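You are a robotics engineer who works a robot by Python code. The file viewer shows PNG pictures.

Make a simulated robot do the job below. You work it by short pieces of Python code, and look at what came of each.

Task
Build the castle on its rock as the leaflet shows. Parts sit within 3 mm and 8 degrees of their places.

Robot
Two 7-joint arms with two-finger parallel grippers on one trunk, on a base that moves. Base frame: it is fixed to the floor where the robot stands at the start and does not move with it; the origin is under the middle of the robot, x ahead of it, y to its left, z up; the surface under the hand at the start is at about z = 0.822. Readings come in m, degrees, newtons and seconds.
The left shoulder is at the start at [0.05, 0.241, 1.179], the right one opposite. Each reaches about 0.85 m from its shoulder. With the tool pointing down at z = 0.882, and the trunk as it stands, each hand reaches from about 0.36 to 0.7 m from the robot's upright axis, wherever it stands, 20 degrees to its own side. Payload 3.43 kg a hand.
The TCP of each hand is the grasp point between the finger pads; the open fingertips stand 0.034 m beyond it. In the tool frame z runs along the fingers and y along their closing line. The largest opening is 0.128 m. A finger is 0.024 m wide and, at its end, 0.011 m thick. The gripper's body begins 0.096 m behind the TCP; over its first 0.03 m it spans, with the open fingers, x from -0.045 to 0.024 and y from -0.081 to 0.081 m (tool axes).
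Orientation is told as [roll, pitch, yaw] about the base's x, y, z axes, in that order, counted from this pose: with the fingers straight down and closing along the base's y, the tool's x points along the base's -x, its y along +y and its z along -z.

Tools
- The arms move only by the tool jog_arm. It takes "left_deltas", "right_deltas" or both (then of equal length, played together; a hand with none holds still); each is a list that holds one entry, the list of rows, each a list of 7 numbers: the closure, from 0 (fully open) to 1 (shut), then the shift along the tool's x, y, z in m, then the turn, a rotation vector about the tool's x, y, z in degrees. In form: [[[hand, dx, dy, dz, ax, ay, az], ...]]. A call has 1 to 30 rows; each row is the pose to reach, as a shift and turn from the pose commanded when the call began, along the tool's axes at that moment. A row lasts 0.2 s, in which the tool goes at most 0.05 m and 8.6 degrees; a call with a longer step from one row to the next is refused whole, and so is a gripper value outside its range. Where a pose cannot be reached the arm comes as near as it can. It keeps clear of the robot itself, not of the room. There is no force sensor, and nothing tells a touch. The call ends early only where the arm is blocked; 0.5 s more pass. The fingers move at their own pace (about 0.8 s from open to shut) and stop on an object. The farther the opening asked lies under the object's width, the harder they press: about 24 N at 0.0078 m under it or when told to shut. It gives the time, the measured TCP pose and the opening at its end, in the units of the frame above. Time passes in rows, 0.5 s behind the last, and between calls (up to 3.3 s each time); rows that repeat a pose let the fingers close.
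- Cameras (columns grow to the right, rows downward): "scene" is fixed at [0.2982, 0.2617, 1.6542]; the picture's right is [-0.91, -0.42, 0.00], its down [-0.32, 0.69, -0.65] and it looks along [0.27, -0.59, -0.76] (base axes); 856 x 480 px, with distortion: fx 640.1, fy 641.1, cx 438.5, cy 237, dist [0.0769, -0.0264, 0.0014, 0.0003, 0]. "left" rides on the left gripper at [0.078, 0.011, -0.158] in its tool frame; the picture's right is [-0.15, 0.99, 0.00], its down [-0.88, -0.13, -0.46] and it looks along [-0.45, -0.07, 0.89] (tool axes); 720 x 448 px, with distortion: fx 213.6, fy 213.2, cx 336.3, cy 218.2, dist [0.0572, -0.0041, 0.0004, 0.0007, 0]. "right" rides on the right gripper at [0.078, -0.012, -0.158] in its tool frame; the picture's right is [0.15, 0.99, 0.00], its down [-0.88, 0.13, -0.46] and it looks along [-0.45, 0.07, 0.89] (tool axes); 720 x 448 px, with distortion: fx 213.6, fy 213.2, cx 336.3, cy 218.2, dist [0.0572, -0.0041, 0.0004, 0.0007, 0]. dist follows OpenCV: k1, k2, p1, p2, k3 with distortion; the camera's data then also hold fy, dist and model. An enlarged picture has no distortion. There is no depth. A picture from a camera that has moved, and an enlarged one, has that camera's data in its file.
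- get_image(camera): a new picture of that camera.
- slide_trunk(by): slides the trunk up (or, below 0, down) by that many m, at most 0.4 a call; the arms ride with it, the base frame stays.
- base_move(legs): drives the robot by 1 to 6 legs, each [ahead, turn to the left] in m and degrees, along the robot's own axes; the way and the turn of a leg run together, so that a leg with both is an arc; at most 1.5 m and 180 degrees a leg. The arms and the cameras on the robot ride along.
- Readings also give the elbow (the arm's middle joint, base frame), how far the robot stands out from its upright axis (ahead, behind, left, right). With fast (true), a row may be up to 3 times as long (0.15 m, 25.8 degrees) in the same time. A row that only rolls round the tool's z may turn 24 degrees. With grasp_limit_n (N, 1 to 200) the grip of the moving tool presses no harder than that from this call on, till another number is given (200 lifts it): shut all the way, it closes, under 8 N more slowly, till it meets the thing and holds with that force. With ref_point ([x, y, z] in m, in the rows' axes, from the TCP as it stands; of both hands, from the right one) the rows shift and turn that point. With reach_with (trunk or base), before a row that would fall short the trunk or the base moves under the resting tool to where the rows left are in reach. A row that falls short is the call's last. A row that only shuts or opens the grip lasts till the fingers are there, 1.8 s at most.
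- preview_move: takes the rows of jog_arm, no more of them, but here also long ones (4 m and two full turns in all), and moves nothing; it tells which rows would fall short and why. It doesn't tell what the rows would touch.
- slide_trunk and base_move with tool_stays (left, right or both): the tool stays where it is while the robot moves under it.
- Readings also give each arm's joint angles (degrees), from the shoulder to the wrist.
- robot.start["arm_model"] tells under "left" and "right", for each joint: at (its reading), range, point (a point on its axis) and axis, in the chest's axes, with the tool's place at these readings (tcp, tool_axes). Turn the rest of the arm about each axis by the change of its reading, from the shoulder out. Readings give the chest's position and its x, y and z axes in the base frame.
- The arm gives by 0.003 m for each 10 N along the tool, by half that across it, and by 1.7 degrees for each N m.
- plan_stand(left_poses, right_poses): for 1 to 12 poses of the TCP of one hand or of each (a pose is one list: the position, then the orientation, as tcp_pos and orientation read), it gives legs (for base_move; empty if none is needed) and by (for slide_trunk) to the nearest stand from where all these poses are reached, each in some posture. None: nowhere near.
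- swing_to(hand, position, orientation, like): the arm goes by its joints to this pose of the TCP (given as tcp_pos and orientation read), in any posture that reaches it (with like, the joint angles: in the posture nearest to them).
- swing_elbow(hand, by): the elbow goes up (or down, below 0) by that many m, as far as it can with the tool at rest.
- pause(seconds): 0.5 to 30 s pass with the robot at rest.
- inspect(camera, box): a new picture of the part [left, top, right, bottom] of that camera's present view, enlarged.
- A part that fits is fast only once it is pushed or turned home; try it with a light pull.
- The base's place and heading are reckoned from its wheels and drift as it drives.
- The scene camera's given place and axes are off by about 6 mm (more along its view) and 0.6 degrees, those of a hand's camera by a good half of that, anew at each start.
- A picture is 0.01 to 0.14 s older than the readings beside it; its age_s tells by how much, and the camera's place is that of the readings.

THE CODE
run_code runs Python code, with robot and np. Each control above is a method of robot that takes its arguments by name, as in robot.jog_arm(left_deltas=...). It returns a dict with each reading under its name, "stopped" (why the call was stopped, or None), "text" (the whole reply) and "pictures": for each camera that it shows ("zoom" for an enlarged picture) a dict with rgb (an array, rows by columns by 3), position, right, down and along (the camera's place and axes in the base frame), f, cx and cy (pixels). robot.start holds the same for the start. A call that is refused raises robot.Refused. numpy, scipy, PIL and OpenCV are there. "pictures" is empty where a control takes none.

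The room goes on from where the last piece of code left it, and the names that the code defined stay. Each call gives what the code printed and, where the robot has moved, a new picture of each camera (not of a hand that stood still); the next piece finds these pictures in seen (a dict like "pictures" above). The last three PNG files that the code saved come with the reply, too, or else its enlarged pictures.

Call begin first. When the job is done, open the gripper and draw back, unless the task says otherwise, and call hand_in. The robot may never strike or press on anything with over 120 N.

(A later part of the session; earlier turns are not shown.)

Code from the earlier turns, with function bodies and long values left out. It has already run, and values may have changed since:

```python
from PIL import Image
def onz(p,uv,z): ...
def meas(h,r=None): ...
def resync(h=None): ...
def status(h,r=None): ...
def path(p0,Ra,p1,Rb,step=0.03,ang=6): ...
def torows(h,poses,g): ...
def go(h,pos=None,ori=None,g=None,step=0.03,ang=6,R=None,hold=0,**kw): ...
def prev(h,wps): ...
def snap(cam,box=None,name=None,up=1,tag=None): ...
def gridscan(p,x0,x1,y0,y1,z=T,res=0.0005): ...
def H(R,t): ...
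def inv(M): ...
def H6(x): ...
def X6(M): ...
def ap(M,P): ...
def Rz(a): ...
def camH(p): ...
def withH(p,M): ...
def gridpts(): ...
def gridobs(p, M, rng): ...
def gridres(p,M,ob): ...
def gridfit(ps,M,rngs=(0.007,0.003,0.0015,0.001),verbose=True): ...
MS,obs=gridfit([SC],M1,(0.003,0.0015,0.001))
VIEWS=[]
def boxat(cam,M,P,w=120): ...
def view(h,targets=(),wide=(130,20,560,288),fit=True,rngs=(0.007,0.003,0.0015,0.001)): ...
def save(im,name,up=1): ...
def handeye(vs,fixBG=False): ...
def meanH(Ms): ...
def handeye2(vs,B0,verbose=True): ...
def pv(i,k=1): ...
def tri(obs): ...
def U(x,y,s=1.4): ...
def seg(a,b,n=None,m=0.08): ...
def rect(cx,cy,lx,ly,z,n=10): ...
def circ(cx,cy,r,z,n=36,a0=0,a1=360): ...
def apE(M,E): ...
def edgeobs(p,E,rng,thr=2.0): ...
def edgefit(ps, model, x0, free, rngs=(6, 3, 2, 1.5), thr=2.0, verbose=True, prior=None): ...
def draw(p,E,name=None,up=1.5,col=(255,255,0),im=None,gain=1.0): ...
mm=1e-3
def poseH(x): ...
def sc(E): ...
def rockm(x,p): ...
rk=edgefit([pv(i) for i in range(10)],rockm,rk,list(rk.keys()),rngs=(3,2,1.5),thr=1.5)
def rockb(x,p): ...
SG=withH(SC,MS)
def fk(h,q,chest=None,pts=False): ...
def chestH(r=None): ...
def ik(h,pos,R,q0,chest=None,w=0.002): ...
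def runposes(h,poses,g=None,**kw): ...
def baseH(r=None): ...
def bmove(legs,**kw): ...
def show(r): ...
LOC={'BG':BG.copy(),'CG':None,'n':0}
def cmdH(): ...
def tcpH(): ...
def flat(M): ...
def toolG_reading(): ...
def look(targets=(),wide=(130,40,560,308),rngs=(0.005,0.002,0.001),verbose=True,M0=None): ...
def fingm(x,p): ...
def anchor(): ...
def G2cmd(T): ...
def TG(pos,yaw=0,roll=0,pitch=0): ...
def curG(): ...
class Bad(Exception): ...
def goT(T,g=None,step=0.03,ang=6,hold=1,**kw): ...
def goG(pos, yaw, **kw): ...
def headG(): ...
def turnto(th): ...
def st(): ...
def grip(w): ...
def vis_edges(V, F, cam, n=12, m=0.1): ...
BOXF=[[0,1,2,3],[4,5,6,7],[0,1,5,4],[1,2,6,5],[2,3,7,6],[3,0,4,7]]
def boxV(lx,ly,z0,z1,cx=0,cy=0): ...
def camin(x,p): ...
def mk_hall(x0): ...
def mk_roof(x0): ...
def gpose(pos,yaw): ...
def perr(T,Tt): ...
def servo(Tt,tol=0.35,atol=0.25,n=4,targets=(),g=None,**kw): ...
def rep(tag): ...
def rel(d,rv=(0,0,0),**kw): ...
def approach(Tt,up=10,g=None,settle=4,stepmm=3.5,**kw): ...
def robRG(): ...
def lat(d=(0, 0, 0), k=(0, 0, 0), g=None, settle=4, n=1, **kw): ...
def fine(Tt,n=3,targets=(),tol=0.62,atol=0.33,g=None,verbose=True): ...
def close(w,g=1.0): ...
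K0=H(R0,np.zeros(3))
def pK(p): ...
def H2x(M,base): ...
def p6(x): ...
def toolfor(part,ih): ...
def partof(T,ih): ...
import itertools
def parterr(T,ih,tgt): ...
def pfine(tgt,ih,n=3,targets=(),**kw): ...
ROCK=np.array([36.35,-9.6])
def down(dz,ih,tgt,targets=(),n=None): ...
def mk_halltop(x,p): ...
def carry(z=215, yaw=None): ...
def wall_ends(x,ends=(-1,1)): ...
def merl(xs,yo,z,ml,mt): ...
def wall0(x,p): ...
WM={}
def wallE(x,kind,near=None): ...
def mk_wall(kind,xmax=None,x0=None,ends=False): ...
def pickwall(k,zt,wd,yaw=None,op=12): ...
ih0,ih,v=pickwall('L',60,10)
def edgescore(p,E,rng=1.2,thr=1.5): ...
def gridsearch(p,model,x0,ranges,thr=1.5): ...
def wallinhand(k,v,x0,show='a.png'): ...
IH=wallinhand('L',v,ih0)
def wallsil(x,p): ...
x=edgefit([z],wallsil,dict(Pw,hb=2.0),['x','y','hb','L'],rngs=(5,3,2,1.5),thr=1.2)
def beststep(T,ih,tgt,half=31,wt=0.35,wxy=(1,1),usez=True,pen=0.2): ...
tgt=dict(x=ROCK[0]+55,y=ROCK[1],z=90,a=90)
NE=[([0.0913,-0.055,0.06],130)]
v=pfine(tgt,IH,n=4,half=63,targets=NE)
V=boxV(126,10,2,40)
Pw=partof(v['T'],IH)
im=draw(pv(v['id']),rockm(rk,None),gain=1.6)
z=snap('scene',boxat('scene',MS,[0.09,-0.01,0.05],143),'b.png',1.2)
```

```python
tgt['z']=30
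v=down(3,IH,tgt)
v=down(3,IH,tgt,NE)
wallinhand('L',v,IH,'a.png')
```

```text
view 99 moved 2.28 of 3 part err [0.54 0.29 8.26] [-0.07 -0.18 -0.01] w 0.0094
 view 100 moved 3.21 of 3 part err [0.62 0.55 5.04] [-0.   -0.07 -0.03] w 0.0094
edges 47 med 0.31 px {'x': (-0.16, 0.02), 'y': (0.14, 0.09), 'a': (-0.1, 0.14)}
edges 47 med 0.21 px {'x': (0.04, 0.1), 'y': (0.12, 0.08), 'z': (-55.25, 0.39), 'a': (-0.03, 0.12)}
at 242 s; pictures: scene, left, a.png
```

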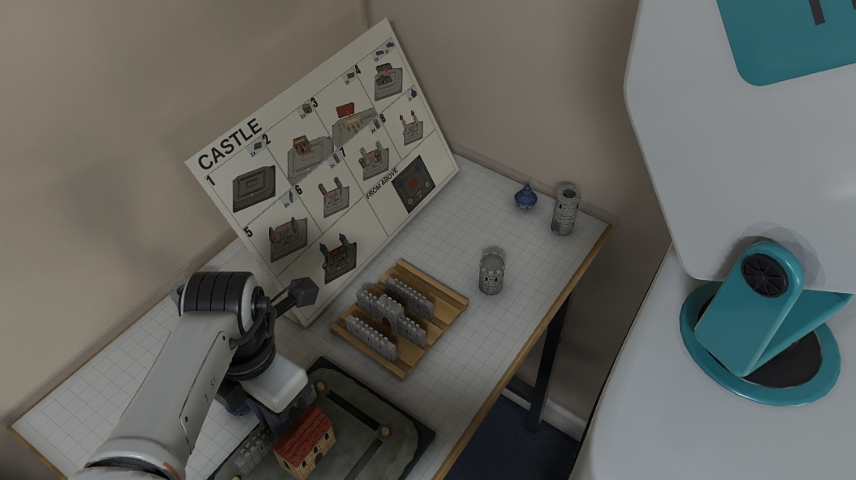

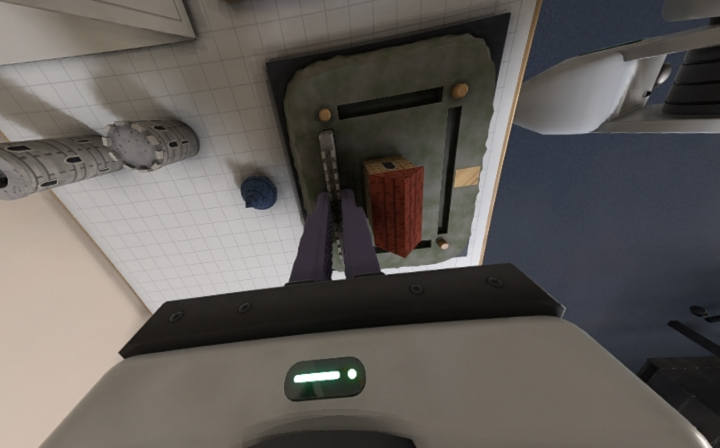

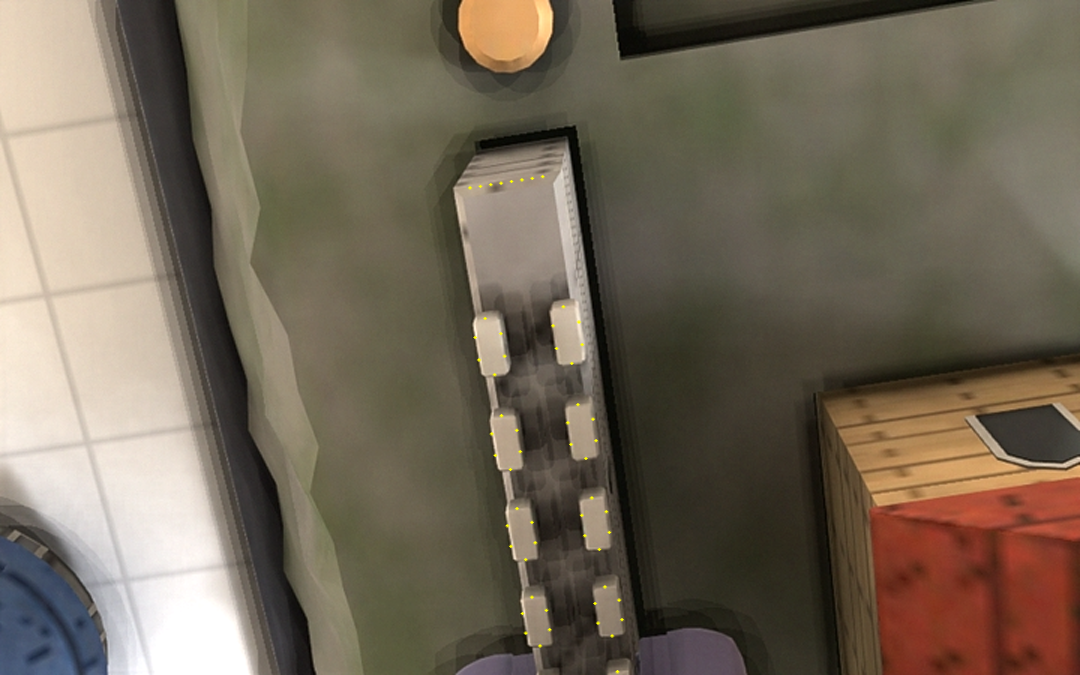

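```python
v=down(3,IH,tgt)
v=down(2,IH,tgt)
v=down(2,IH,tgt,NE)
wallinhand('L',v,IH,None)
Image.new('RGB',(8,8)).save('a.png')
```

```text
view 101 moved 2.74 of 3 part err [0.49 0.57 2.3 ] [ 0.03 -0.24  0.06] w 0.0094
 view 102 moved 0.21 of 2 part err [0.6  0.57 2.09] [ 0.01 -0.15 -0.02] w 0.0094
 view 103 moved 0.02 of 2 part err [0.64 0.54 2.07] [ 0.02 -0.14 -0.01] w 0.0094
edges 48 med 0.29 px {'x': (-0.15, 0.02), 'y': (0.14, 0.09), 'a': (-0.11, 0.14)}
edges 47 med 0.15 px {'x': (0.06, 0.09), 'y': (0.13, 0.07), 'z': (-55.3, 0.33), 'a': (-0.04, 0.11)}
at 246 s; pictures: scene, left, a.png
```

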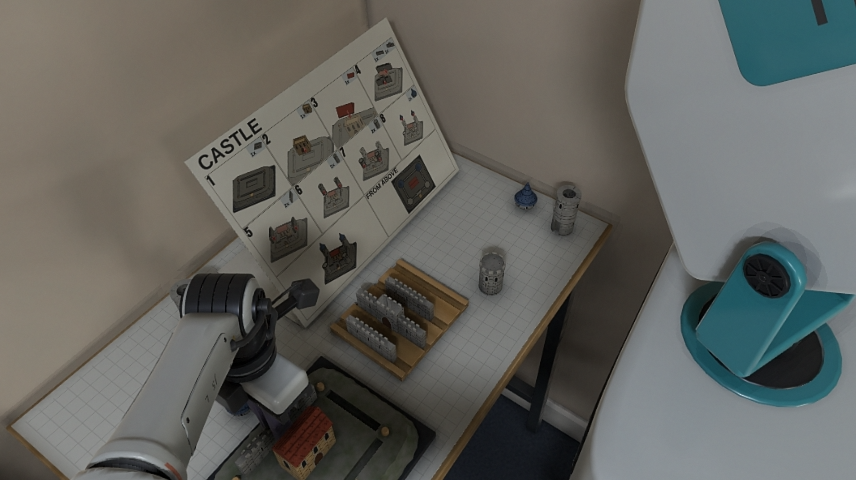

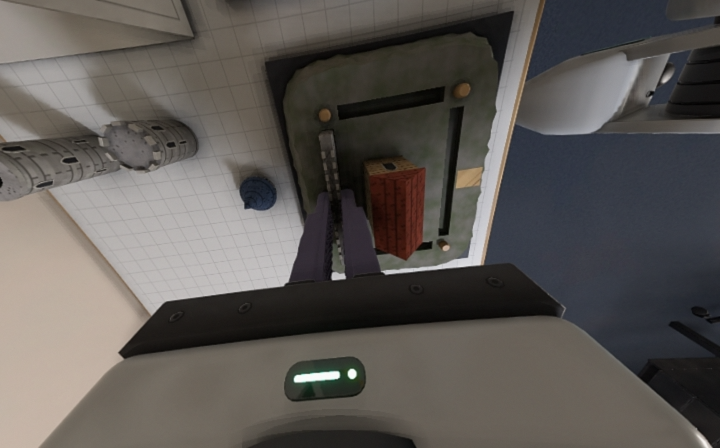

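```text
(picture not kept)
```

```python
def release(w,back=3,up=75,op=9):
    lat((0,0,back),n=2)
    go('left',g=grip(w+1),hold=2); go('left',g=grip(w+op),hold=2)
    lat((0,0,20),n=5); lat((0,0,up-20),n=4)
release(10,back=4,up=100)
v=look([([0.0913,-0.03,0.072],150)])
PL={}
PL['L']=edgefit([pv(v['id'])],mk_wall('L',5,WM['L']),dict(WM['L'],x=91.9,y=-9.1,z=32,a=90),['x','y','z','a'],rngs=(3,2,1.5),thr=1.5)
goG([60,-60,200],20)
carry(200); turnto(-18)
goG([60,-290,130],-2.5,g=grip(60))
v1=look([([0.03,-0.317,0.01],80)],rngs=(0.008,0.004,0.002,0.001))
goG([10,-250,130],-2.5)
v2=look([([0.03,-0.317,0.01],80)])
save(v1['ps'][1]['rgb'],'a.png',1.5);save(v2['ps'][1]['rgb'],'b.png',1.5)
```

```text
view 104 n 703 r 0.07 prior err [ 0.2 -0.2 -1. ] toolG [ 91.43  -7.93 186.13] [-0.07 -0.18 90.08]
edges 78 med 0.09 px {'x': (91.91, 0.04), 'y': (-9.2, 0.09), 'z': (32.42, 0.43), 'a': (90.08, 0.08)}
base [0.1408, -0.0441, -30.2] stands out [0.478, 0.28, 0.461, 0.387] stopped None
headG -19.5 baseG [-0.3888 -0.1695] toolG [  64. -187.  199.] [  0.  -0. -19.]
view 105 n 735 r 0.04 prior err [ 0.6  1.2 -0.2] toolG [  59.39 -287.09  127.42] [ 0.04 -0.03 -2.38]
view 106 n 717 r 0.03 prior err [-1.5  0.3 -0.6] toolG [   9.03 -253.18  131.21] [-0.33 -0.28 -2.44]
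at 261 s; pictures: scene, right, left, a.png, b.png
```

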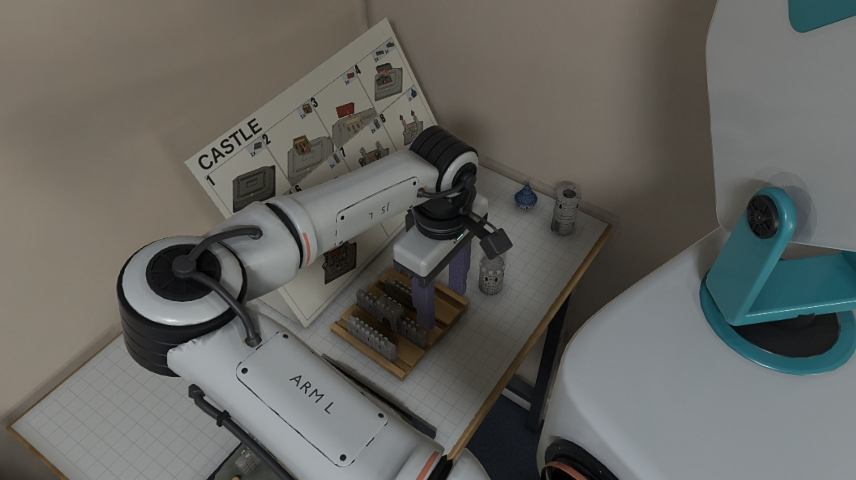

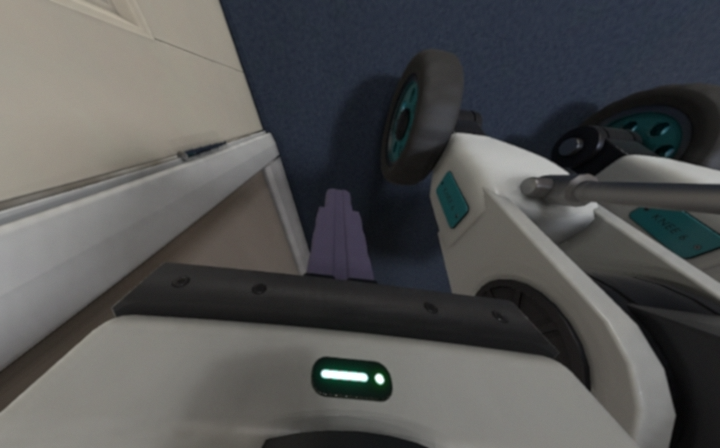

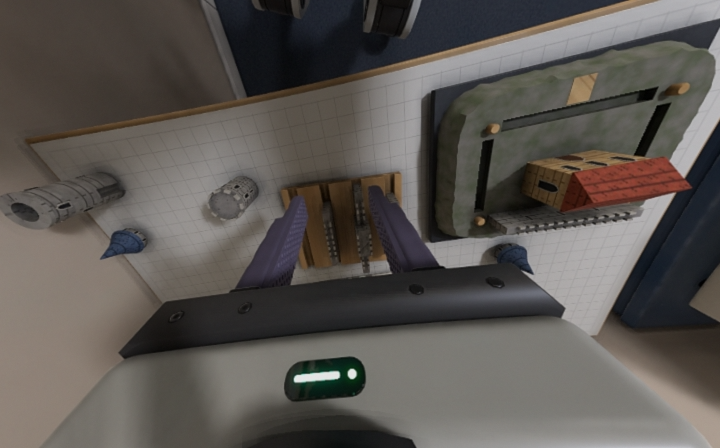

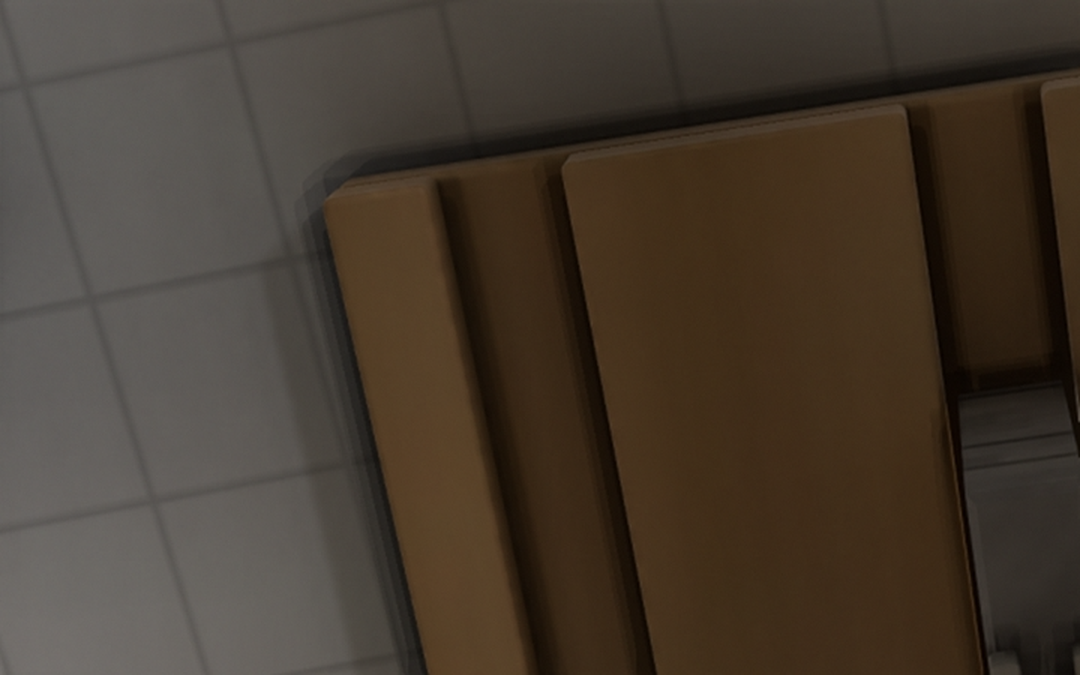

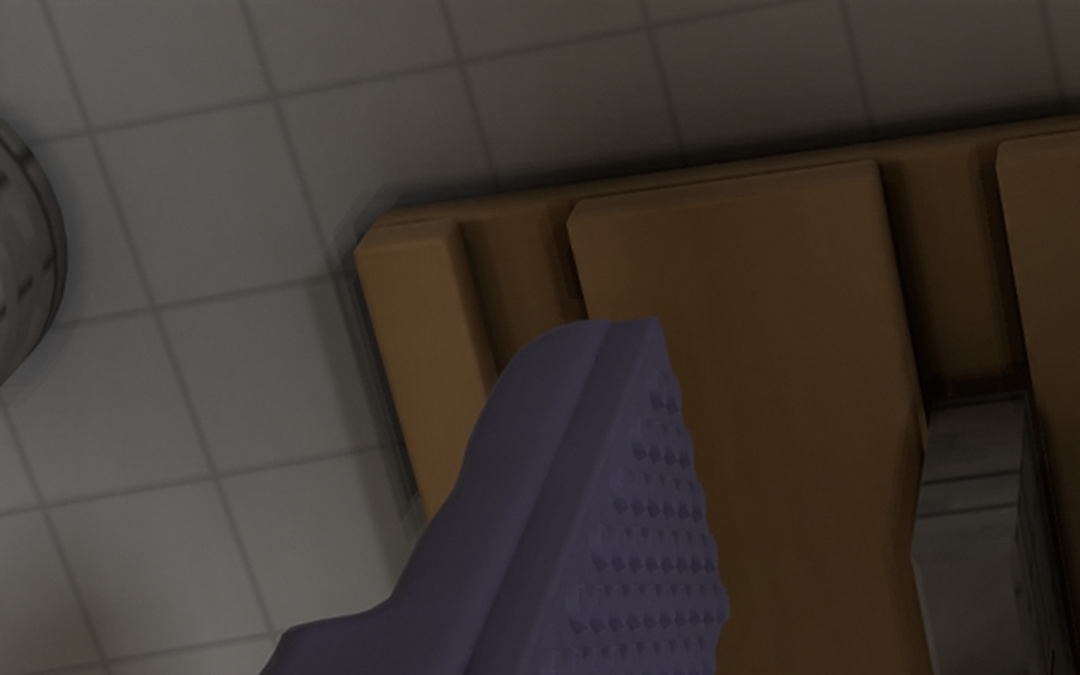

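```python
print(tri([(pv(105),U(328,203,1.5)),(pv(106),U(357,252,1.5))]),tri([(pv(105),U(564,168,1.5)),(pv(106),U(569,222,1.5))]))
z=withH(snap('scene',boxat('scene',MS,[0.03,-0.19,0.01],143)),MS)
c=onz(SG,(403.5,381),0)[0]; print(c)
Mr=H(Rz(-2.5),np.array([89.97,-188.04,0])*mm)
def rackE(x,p): return apE(Mr,sc(np.vstack([seg((-60,x['e'],zz),(60,x['e'],zz),14) for zz in (0,6,12)])))
im=draw(z,rackE(dict(e=15.6),None),gain=1.6,up=1.5); Image.fromarray(im).save('b.png')
def wallinhand(k,v,x0,show='a.png'):
    pk_=pK(v['ps'][1]); md=mk_wall(k,-15 if k!='G' else -10,WM[k])
    x=gridsearch(pk_,md,dict(x0,y=0.3),dict(x=np.arange(-0.6,0.61,0.3),y=np.arange(-0.6,0.61,0.3)),thr=2.5)
    x=edgefit([pk_],md,x,['x','y','a'],rngs=(3,2,1.5),thr=1.5)
    edgefit([pk_],md,x,['x','y','z','a'],rngs=(2,1.5),thr=1.5)
    if show: draw(pk_,mk_wall(k,-10,WM[k],ends=True)(x,None),show,gain=1.8)
    return x
def pickwall(k,zt,wd,yaw=None,op=12):
    w=WM[k]; yaw=w['a'] if yaw is None else yaw
    goG([w['x'],w['y'],145],yaw,g=grip(wd+op))
    v=look([([w['x']*mm-0.02,w['y']*mm,0.046],170)],rngs=(0.008,0.004,0.002,0.001))
    w2=edgefit([pv(v['id'])],mk_wall(k,-15,w),w,['x','y'],rngs=(4,2,1.5),thr=1.5)
    assert abs(w2['x']-w['x'])<1 and abs(w2['y']-w['y'])<1
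    goT(gpose([w['x'],w['y'],zt+40],yaw),step=0.012,hold=3); v=look()
    Tt=gpose([w['x'],w['y'],zt],yaw); goT(Tt,step=0.008,hold=4)
    v=fine(Tt,n=3)
    close(wd)
    v=look([([w['x']*mm-(0.035 if w['L']>100 else 0.025),w['y']*mm,0.046],130)])
    ih0=H2x(K0@inv(v['T'])@poseH(w),w); print('in hand',p6(ih0))
    wallinhand(k,v,ih0,None)
    lat((0,0,12),n=6); lat((0,0,40),n=5)
    v=look([(v['ps'][1]['box'])])
    return wallinhand(k,v,ih0),v
IH,v=pickwall('G',70,18)
```

```text
(array([ 0.0142, -0.3321,  0.013 ]), np.float64(1.007434889581644e-05)) (array([ 0.0154, -0.3104,  0.012 ]), np.float64(4.344299824316742e-05))
[ 0.0191 -0.1716  0.    ]
view 107 n 829 r 0.05 prior err [-0.6 -0.3  0.6] toolG [  88.81 -231.75  146.12] [ 0.09  0.26 -2.47]
edges 38 med 0.15 px {'x': (88.15, 0.04), 'y': (-232.0, 0.04)}
view 108 n 570 r 0.04 prior err [ 0.9 -0.2 -1. ] toolG [  88.66 -232.73  108.68] [ 0.14  0.11 -2.45]
 fine 109 errG [1.03 0.43 0.78] [0.13 0.09 0.03]
 fine 110 errG [ 0.04 -0.42 -0.57] [0.14 0.1  0.04]
width 0.0176
view 111 n 407 r 0.04 prior err [-0.6  0.7  0.7] toolG [  87.66 -233.07   69.2 ] [-0.1  -0.08 -2.48]
in hand [  0.21   1.17 -63.12   0.1    0.08  -0.  ]
edges 43 med 0.30 px {'x': (0.33, 0.04), 'y': (0.47, 0.08), 'a': (0.16, 0.11)}
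edges 46 med 0.44 px {'x': (0.25, 0.1), 'y': (0.54, 0.08), 'z': (-62.67, 0.32), 'a': (0.19, 0.11)}
view 112 n 664 r 0.04 prior err [ 0.4 -0.3 -0.7] toolG [  86.09 -233.6   122.39] [-0.11 -0.08 -2.48]
edges 45 med 0.29 px {'x': (0.33, 0.03), 'y': (0.48, 0.09), 'a': (0.15, 0.12)}
edges 44 med 0.25 px {'x': (0.39, 0.07), 'y': (0.48, 0.08), 'z': (-63.38, 0.27), 'a': (0.18, 0.11)}
at 274 s; pictures: scene, left, b.png, a.png
```

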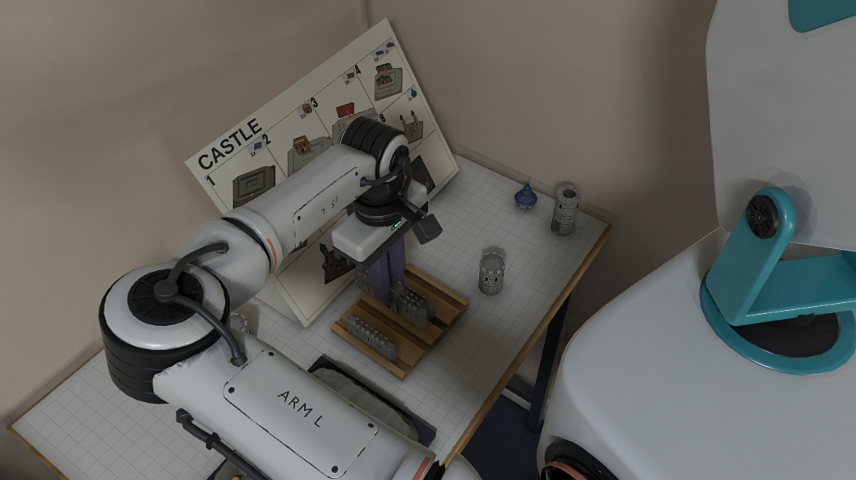

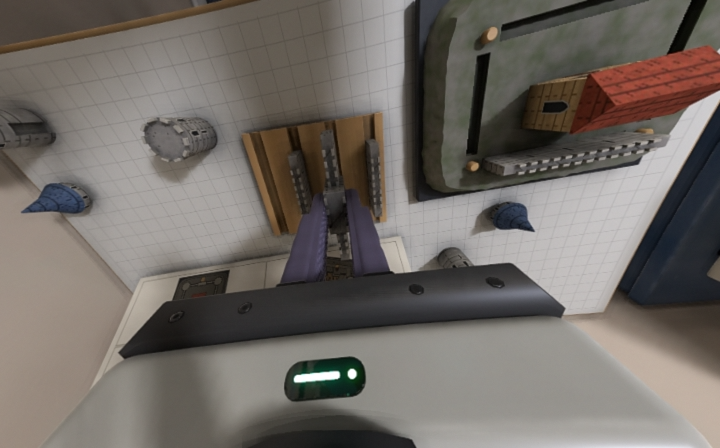

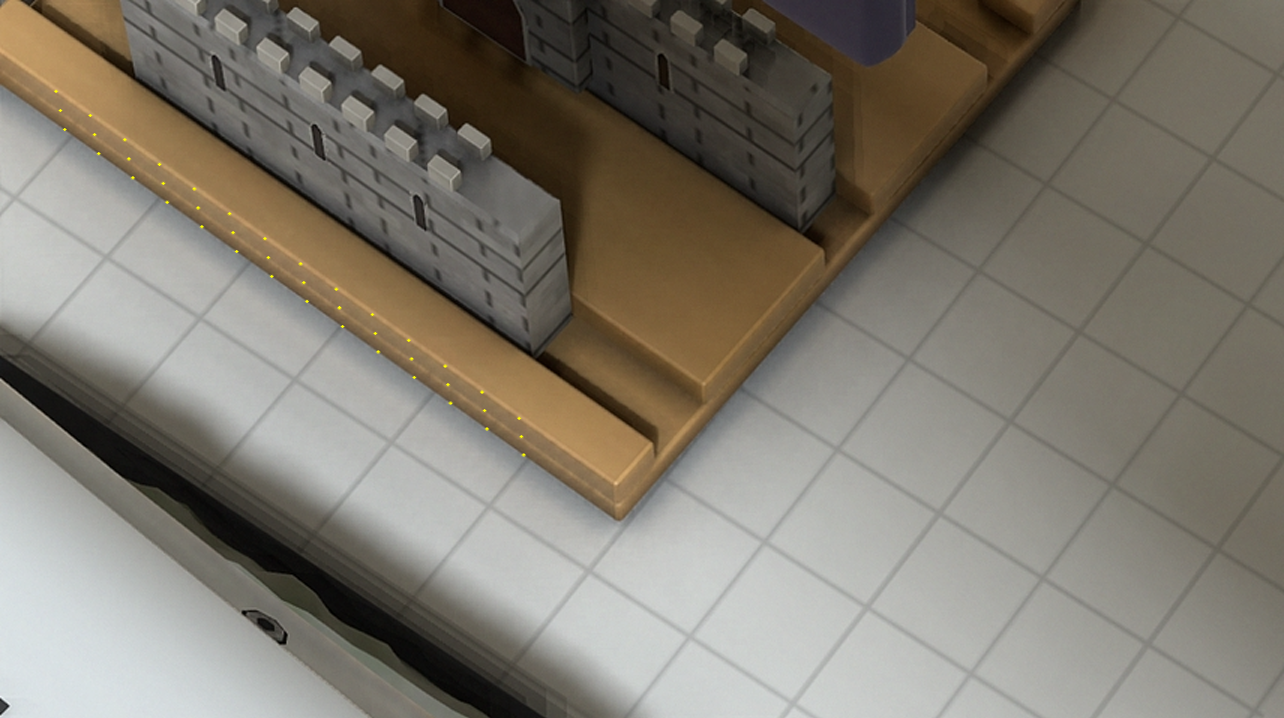

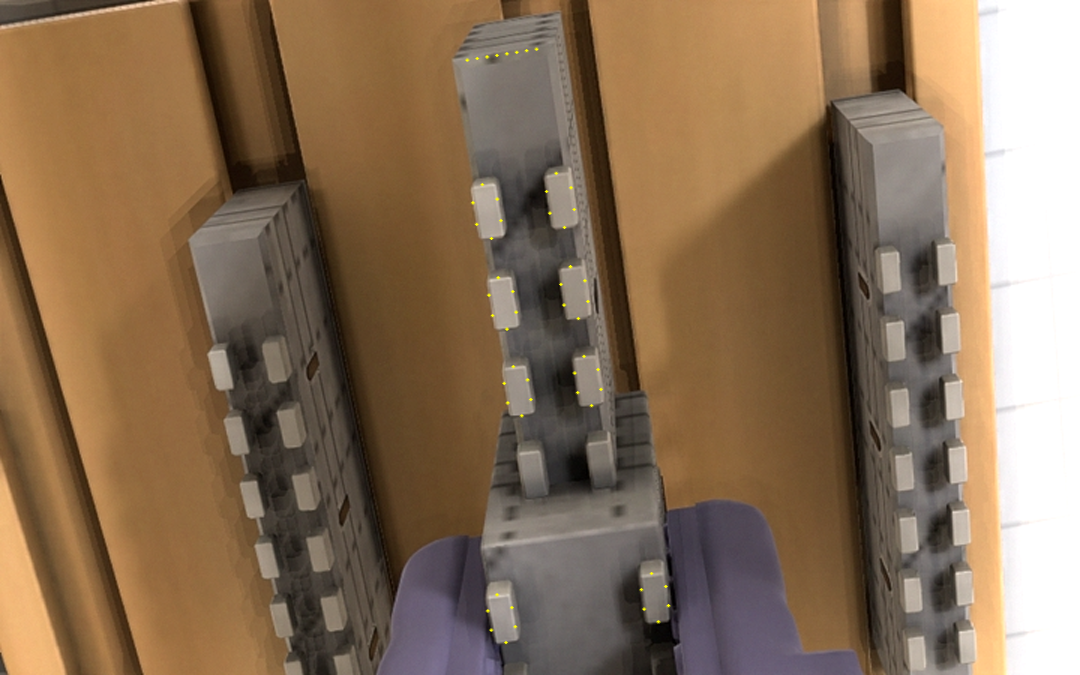

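```python
def hoverwall(k,IH,x,y,a,half):
    tgt=dict(x=x,y=y,z=135,a=a)
    T=toolfor(tgt,IH); goG(T[:3,3]/mm,a,step=0.02,hold=3)
    v=look(rngs=(0.008,0.004,0.002,0.001)); st()
    tgt['z']=85; goT(toolfor(tgt,IH),step=0.012,hold=3); v=look()
    tgt['z']=48; goT(toolfor(tgt,IH),step=0.008,hold=3); v=look()
    tgt['z']=42; goT(toolfor(tgt,IH),step=0.004,hold=4)
    NE=[(ap(poseH(tgt),np.array([-half+22,0,25])*mm),130)]
    v=pfine(tgt,IH,n=5,half=half,targets=NE)
    wallinhand(k,v,IH,None)
    V=boxV(2*half,10,0,40); Pw=partof(v['T'],IH)
    im=draw(pv(v['id']),rockm(rk,None),gain=1.6)
    draw(pv(v['id']),apE(poseH(Pw),sc(np.vstack([seg(V[a],V[b],12) for a,b in vis_edges(V,BOXF,camin(Pw,pv(v['id'])))]))),'a.png',im=im,col=(255,0,0))
    tgt['z']=32
    return tgt,NE
IH.update(y=0.45,a=0.12)
lat((0,0,85),n=5)
carry(210); turnto(8)
tgt,NE=hoverwall('G',IH,ROCK[0]-55,ROCK[1],90,63)
```

```text
base [0.138, -0.0407, -2.2] stands out [0.477, 0.28, 0.458, 0.387] stopped None
headG 8.7 baseG [-0.3928 -0.1664] toolG [ 19.  21. 209.] [0. 0. 8.]
view 113 n 575 r 0.03 prior err [ 0.3 -0.9  0.4] toolG [-16.7  -11.4  198.36] [-0.   -0.27 89.81]
toolG(read) [-16.7 -11.4 198.4] [ 0.  -0.2 89.8] w 0.0176 q [116.1, 30.7, -105.5, 111.7, -69.7, 80.9, -22.2] elbG [-0.14  0.26  0.47]
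view 114 n 482 r 0.03 prior err [-0.3 -1.  -1.1] toolG [-18.26 -10.52 148.12] [-0.23  0.09 89.76]
view 115 n 342 r 0.02 prior err [ 0.4  0.  -0.6] toolG [-18.18  -9.84 111.69] [-0.23  0.07 89.75]
 view 116 part err [-0.21  0.76 -1.86] [0.31 0.16 0.4 ] step [ 0. -1.  2.] [ 0.  0. -1.] -> [-0.06 -0.23  0.14] [ 0.31  0.16 -0.1 ]
 view 117 part err [-0.42 -0.68  0.34] [ 0.3   0.17 -0.12] step [0. 1. 0.] [-1. -1.  0.] -> [ 0.06 -0.15  0.33] [-0.12 -0.4  -0.12]
 view 118 part err [ 0.79  0.34 -0.34] [-0.35 -0.31 -0.1 ] step [-1.  0.  0.] [0. 0. 0.] -> [-0.2   0.19 -0.34] [-0.35 -0.31 -0.1 ]
 view 119 part err [-0.06 -0.26 -0.75] [-0.35 -0.31 -0.11] step [0. 0. 0.] [0. 0. 0.] -> [-0.06 -0.26 -0.75] [-0.35 -0.31 -0.11]
edges 40 med 0.23 px {'x': (0.37, 0.03), 'y': (0.42, 0.09), 'a': (0.11, 0.13)}
edges 39 med 0.15 px {'x': (0.56, 0.09), 'y': (0.38, 0.09), 'z': (-63.98, 0.37), 'a': (0.14, 0.12)}
at 291 s; pictures: scene, right, left, a.png
```

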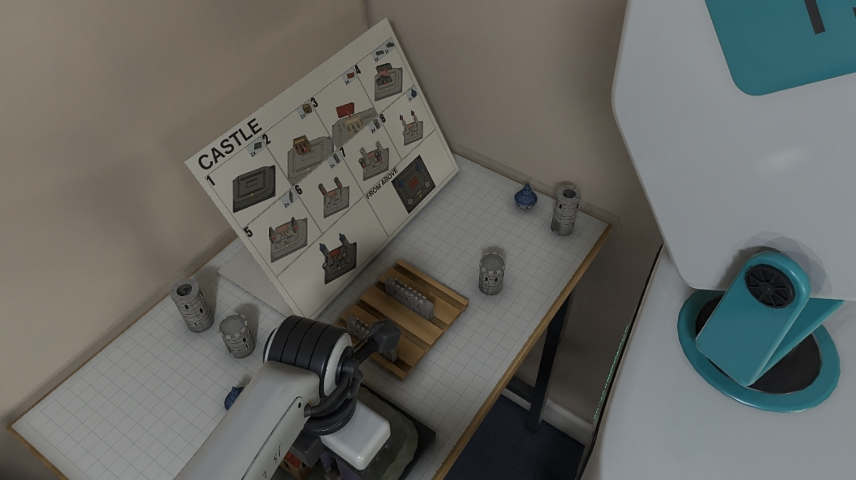

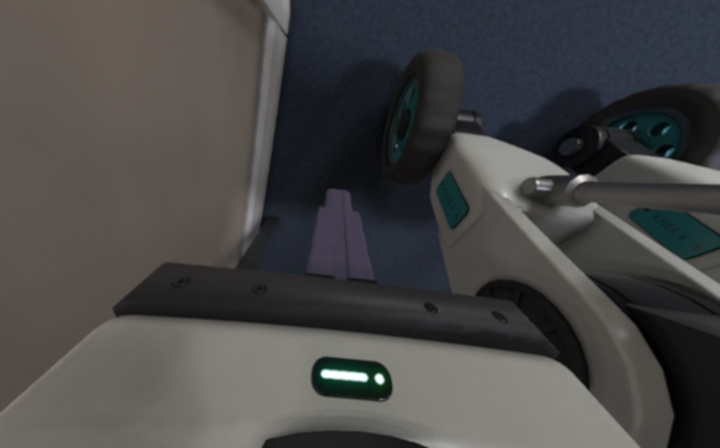

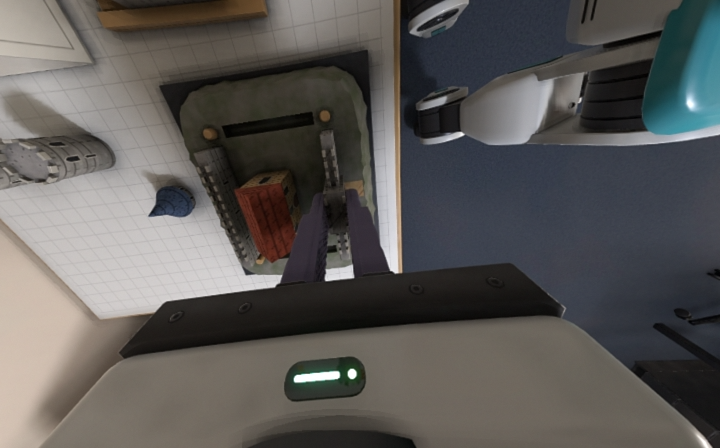

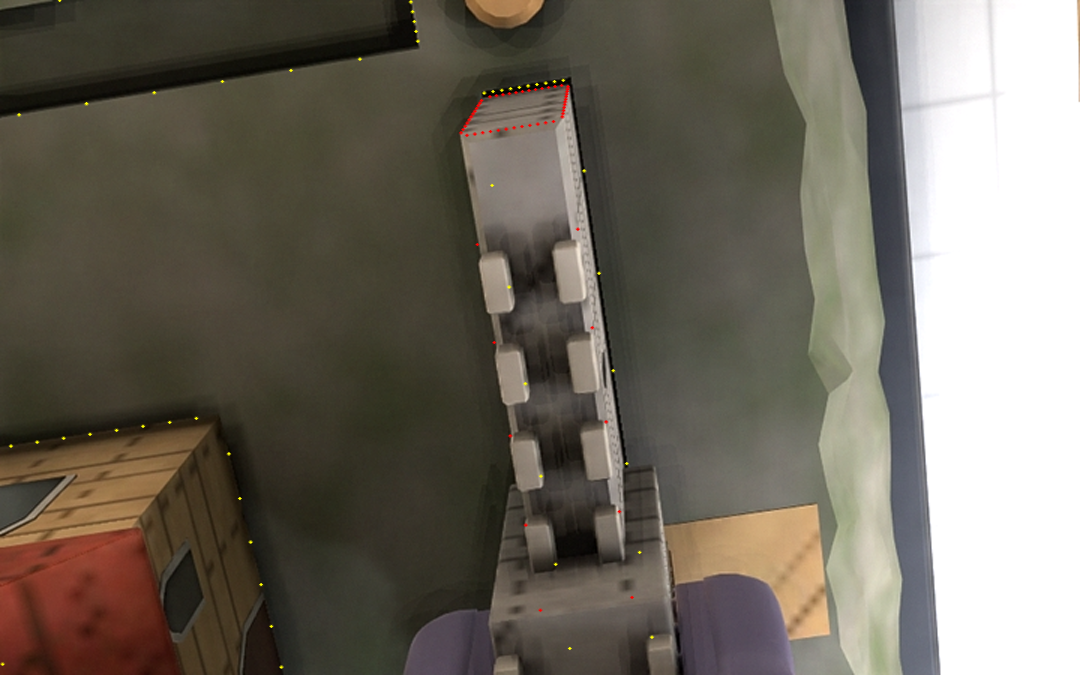

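```python
def seat(ih,tgt,step=3,maxlag=3.0,targets=(),nmax=30):
    lag=0
    for i in range(nmax):
        z0=LOC['T'][2,3]; e,a=parterr(LOC['T'],ih,tgt)
        dz=step if e[2]>1.0 else 2
        v=down(dz,ih,tgt); lag=max(0,lag+dz-(z0-v['T'][2,3])/mm)
        e,a=parterr(v['T'],ih,tgt)
        if lag>maxlag or (lag>1.9 and e[2]<0.6): break
    print('lag %.1f'%lag,'z err %.2f'%e[2])
    return (look(targets,verbose=False) if targets else v),lag,e
v,lag,e=seat(IH,tgt,targets=NE)
wallinhand('G',v,IH,'a.png')
```

```text
view 120 moved 2.21 of 3 part err [-0.19 -0.11  7.04] [-0.4  -0.32 -0.14] w 0.0176
 view 121 moved 3.40 of 3 part err [-0.16 -0.1   3.64] [-0.4  -0.33 -0.15] w 0.0176
 view 122 moved 2.07 of 3 part err [-0.1  -0.09  1.57] [-0.4  -0.32 -0.14] w 0.0176
 view 123 moved 1.25 of 3 part err [-0.12 -0.04  0.32] [-0.13 -0.34 -0.15] w 0.0176
lag 3.1 z err 0.32
edges 42 med 0.16 px {'x': (0.37, 0.03), 'y': (0.41, 0.07), 'a': (0.1, 0.11)}
edges 41 med 0.14 px {'x': (0.5, 0.13), 'y': (0.4, 0.07), 'z': (-63.71, 0.56), 'a': (0.14, 0.1)}
at 296 s; pictures: scene, left, a.png
```

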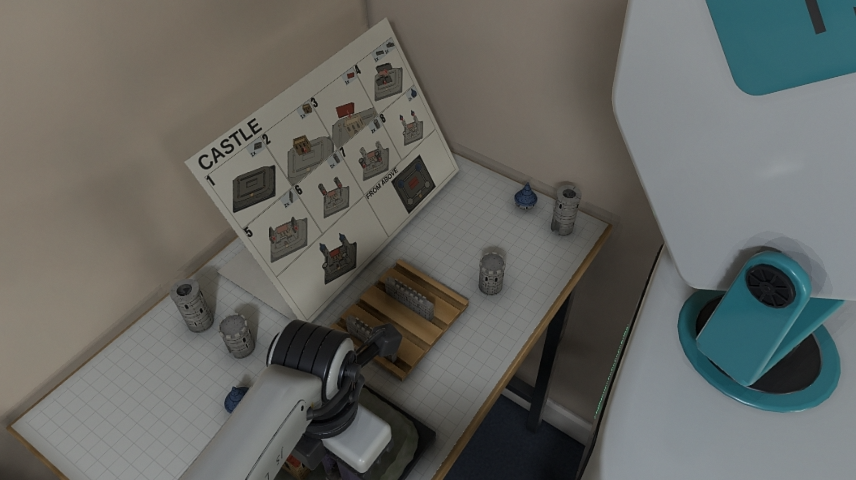

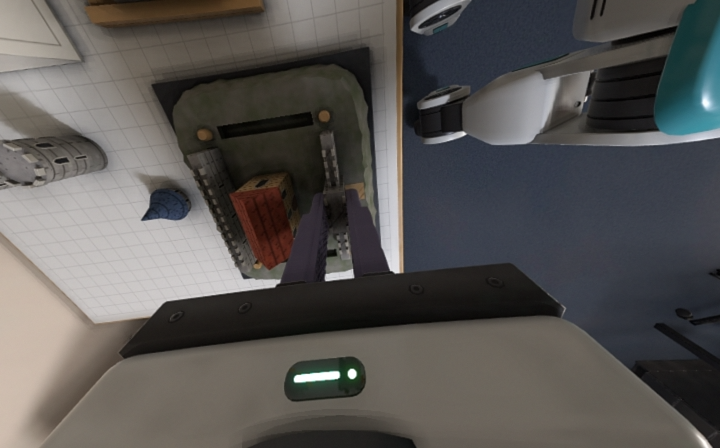

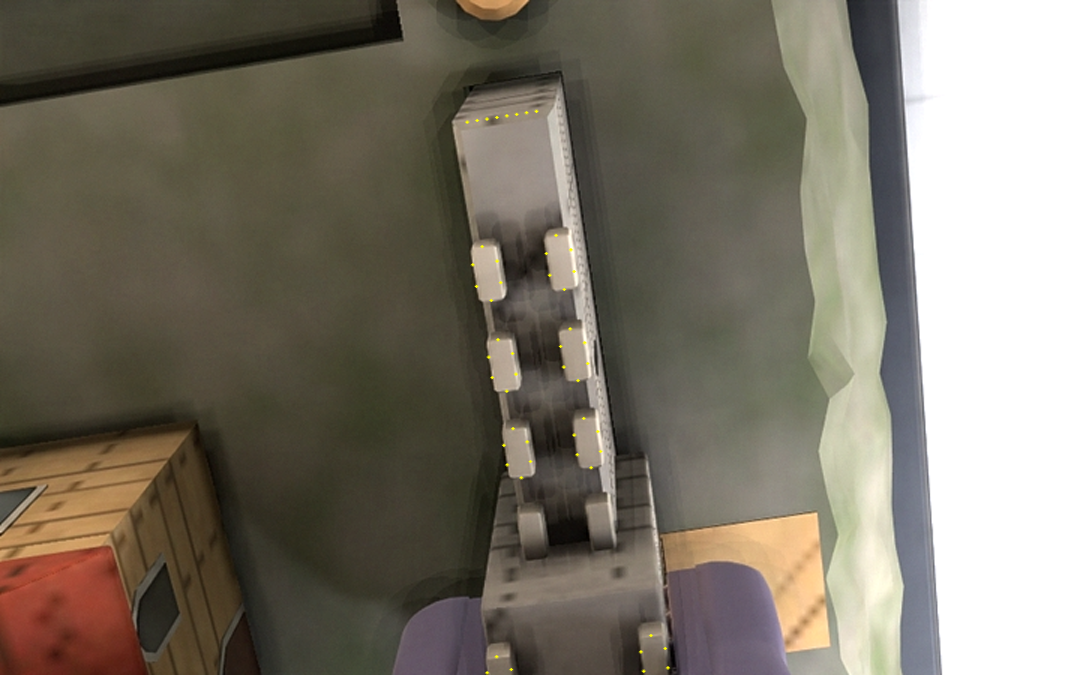

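```python
v=down(2,IH,tgt)
release(18,back=4,up=100)
v=look([([-0.0186,-0.03,0.075],150)])
PL['G']=edgefit([pv(v['id'])],mk_wall('G',15,WM['G']),dict(WM['G'],x=-18.8,y=-9.6,z=32,a=90),['x','y','z','a'],rngs=(3,2,1.5),thr=1.5)
carry(200); turnto(-18)
IH,v=pickwall('A',60,10)
```

```text
view 125 moved -0.03 of 2 part err [-0.04 -0.01  0.18] [-0.01 -0.36 -0.1 ] w 0.0176
view 126 n 596 r 0.04 prior err [ 0.6 -0.2  0.6] toolG [-19.77  -8.91 194.97] [-0.45  0.06 89.77]
edges 80 med 0.27 px {'x': (-19.3, 0.04), 'y': (-9.51, 0.08), 'z': (32.34, 0.34), 'a': (90.0, 0.09)}
base [0.1426, -0.0401, -29.8] stands out [0.47, 0.28, 0.466, 0.388] stopped None
headG -19.1 baseG [-0.3882 -0.1655] toolG [  56. -181.  201.] [  0.   0. -19.]
view 127 n 848 r 0.05 prior err [ 0.5  2.  -0.4] toolG [  87.36 -274.51  144.47] [-0.07 -0.07 -2.03]
edges 23 med 0.14 px {'x': (86.29, 0.05), 'y': (-275.98, 0.06)}
view 128 n 614 r 0.04 prior err [-0.4  1.1  0.6] toolG [  85.07 -276.26  100.94] [-0.15 -0.19 -2.6 ]
 fine 129 errG [-0.13  0.59 -0.36] [ 0.28  0.13 -0.09]
width 0.0093
view 130 n 444 r 0.04 prior err [ 0.4 -1.1  1.2] toolG [  86.02 -275.96   59.65] [ 0.28  0.14 -2.58]
in hand [  0.29  -0.29 -53.67  -0.28  -0.14   0.09]
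edges 20 med 0.13 px {'x': (0.31, 0.03), 'y': (0.11, 0.14), 'a': (0.07, 0.33)}
edges 20 med 0.12 px {'x': (0.5, 0.28), 'y': (0.05, 0.14), 'z': (-54.26, 0.84), 'a': (0.06, 0.3)}
view 131 n 666 r 0.05 prior err [-0.2  0.5 -0.4] toolG [  86.78 -276.68  110.86] [ 0.29  0.14 -2.57]
edges 24 med 0.41 px {'x': (0.3, 0.05), 'y': (0.12, 0.18), 'a': (-0.38, 0.51)}
edges 24 med 0.43 px {'x': (0.19, 0.56), 'y': (0.15, 0.21), 'z': (-53.37, 1.61), 'a': (-0.36, 0.49)}
at 323 s; pictures: scene, right, left, a.png
```

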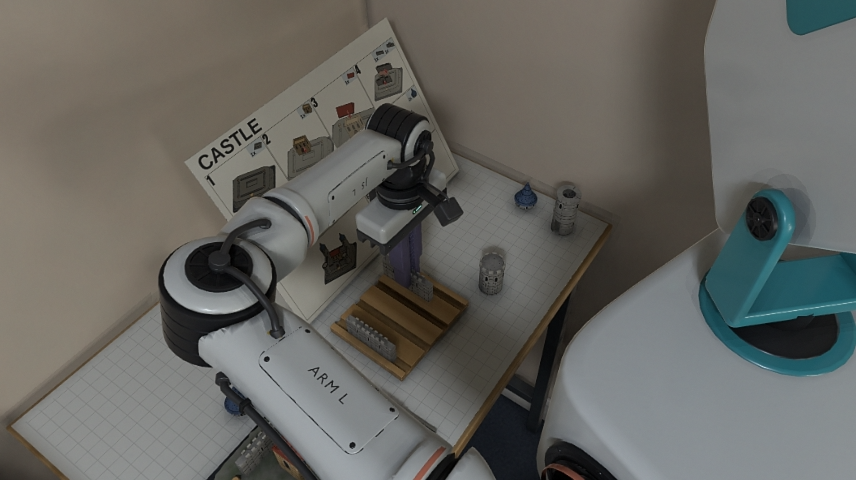

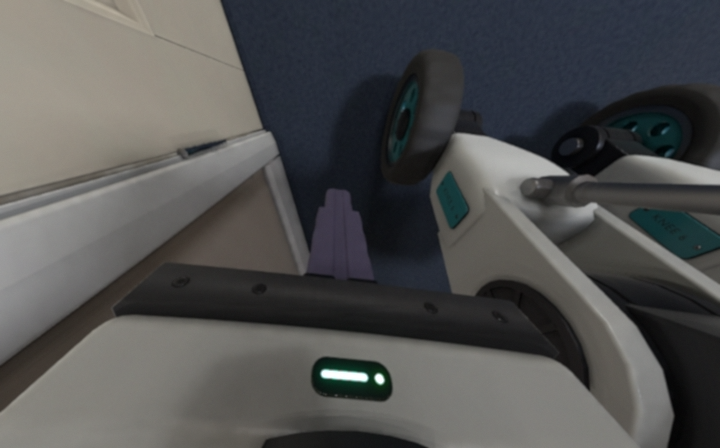

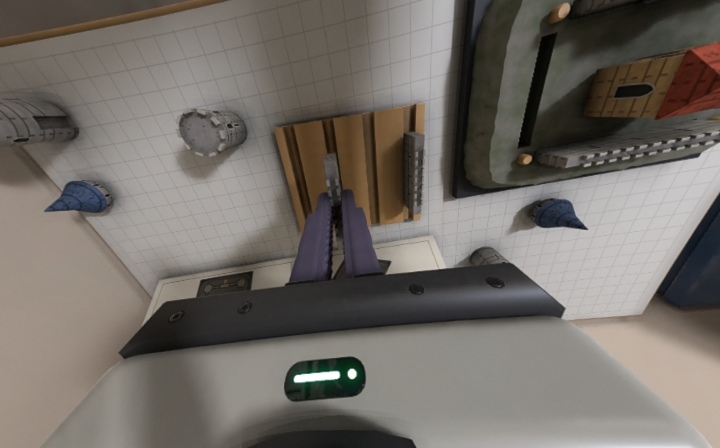

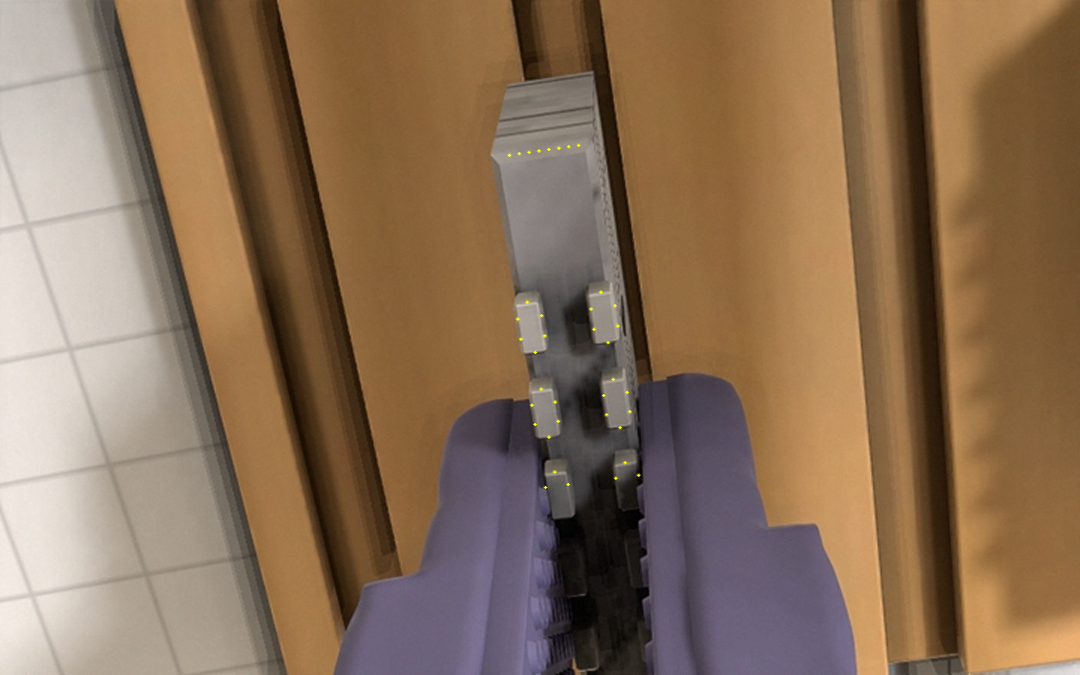

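```python
IH.update(y=0.28,a=0.0,rx=0)
lat((0,0,90),n=5)
carry(205); turnto(6)
tgt,NE=hoverwall('A',IH,ROCK[0],ROCK[1]+75,0,43)
```

```text
base [0.1405, -0.0432, -5.3] stands out [0.474, 0.28, 0.466, 0.387] stopped None
headG 5.7 baseG [-0.3896 -0.1693] toolG [ 23.  10. 206.] [-0.  0.  6.]
view 132 n 362 r 0.04 prior err [ 0.3 -1.7 -0.7] toolG [ 37.67  64.69 187.56] [ 0.17 -0.06 -0.  ]
toolG(read) [ 37.7  64.7 187.6] [ 0.2  0.  -0. ] w 0.0093 q [105.5, 42.8, -98.1, 104.2, -78.5, 89.8, -125.2] elbG [-0.15  0.3   0.42]
view 133 n 286 r 0.04 prior err [-0.5 -0.2 -0.3] toolG [ 33.54  63.48 139.07] [ 0.14 -0.07  0.02]
view 134 n 229 r 0.05 prior err [ 0.   0.3 -0.8] toolG [ 37.88  67.66 102.75] [-0.15  0.33  0.05]
 view 135 part err [-0.65 -1.14 -1.35] [-0.15  0.17  0.03] step [1. 1. 1.] [0. 0. 0.] -> [ 0.25 -0.04 -0.35] [-0.15  0.17  0.03]
 view 136 part err [ 0.6  -0.2  -0.15] [-0.15  0.17  0.03] step [0. 0. 0.] [1. 1. 0.] -> [ 0.09  0.22 -0.14] [0.3  0.72 0.03]
 view 137 part err [ 0.49 -0.1   0.72] [ 0.26  0.45 -0.48] step [0. 0. 0.] [0. 0. 1.] -> [ 0.49 -0.1   0.72] [0.26 0.45 0.02]
 view 138 part err [ 0.48 -0.08  0.53] [0.26 0.46 0.03] step [0. 0. 0.] [0. 0. 0.] -> [ 0.48 -0.08  0.53] [0.26 0.46 0.03]
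edges 21 med 0.16 px {'x': (0.3, 0.04), 'y': (0.38, 0.12), 'a': (0.14, 0.31)}
edges 23 med 0.21 px {'x': (0.65, 0.38), 'y': (0.31, 0.16), 'z': (-54.64, 1.09), 'a': (0.16, 0.36)}
at 338 s; pictures: scene, right, left, a.png
```

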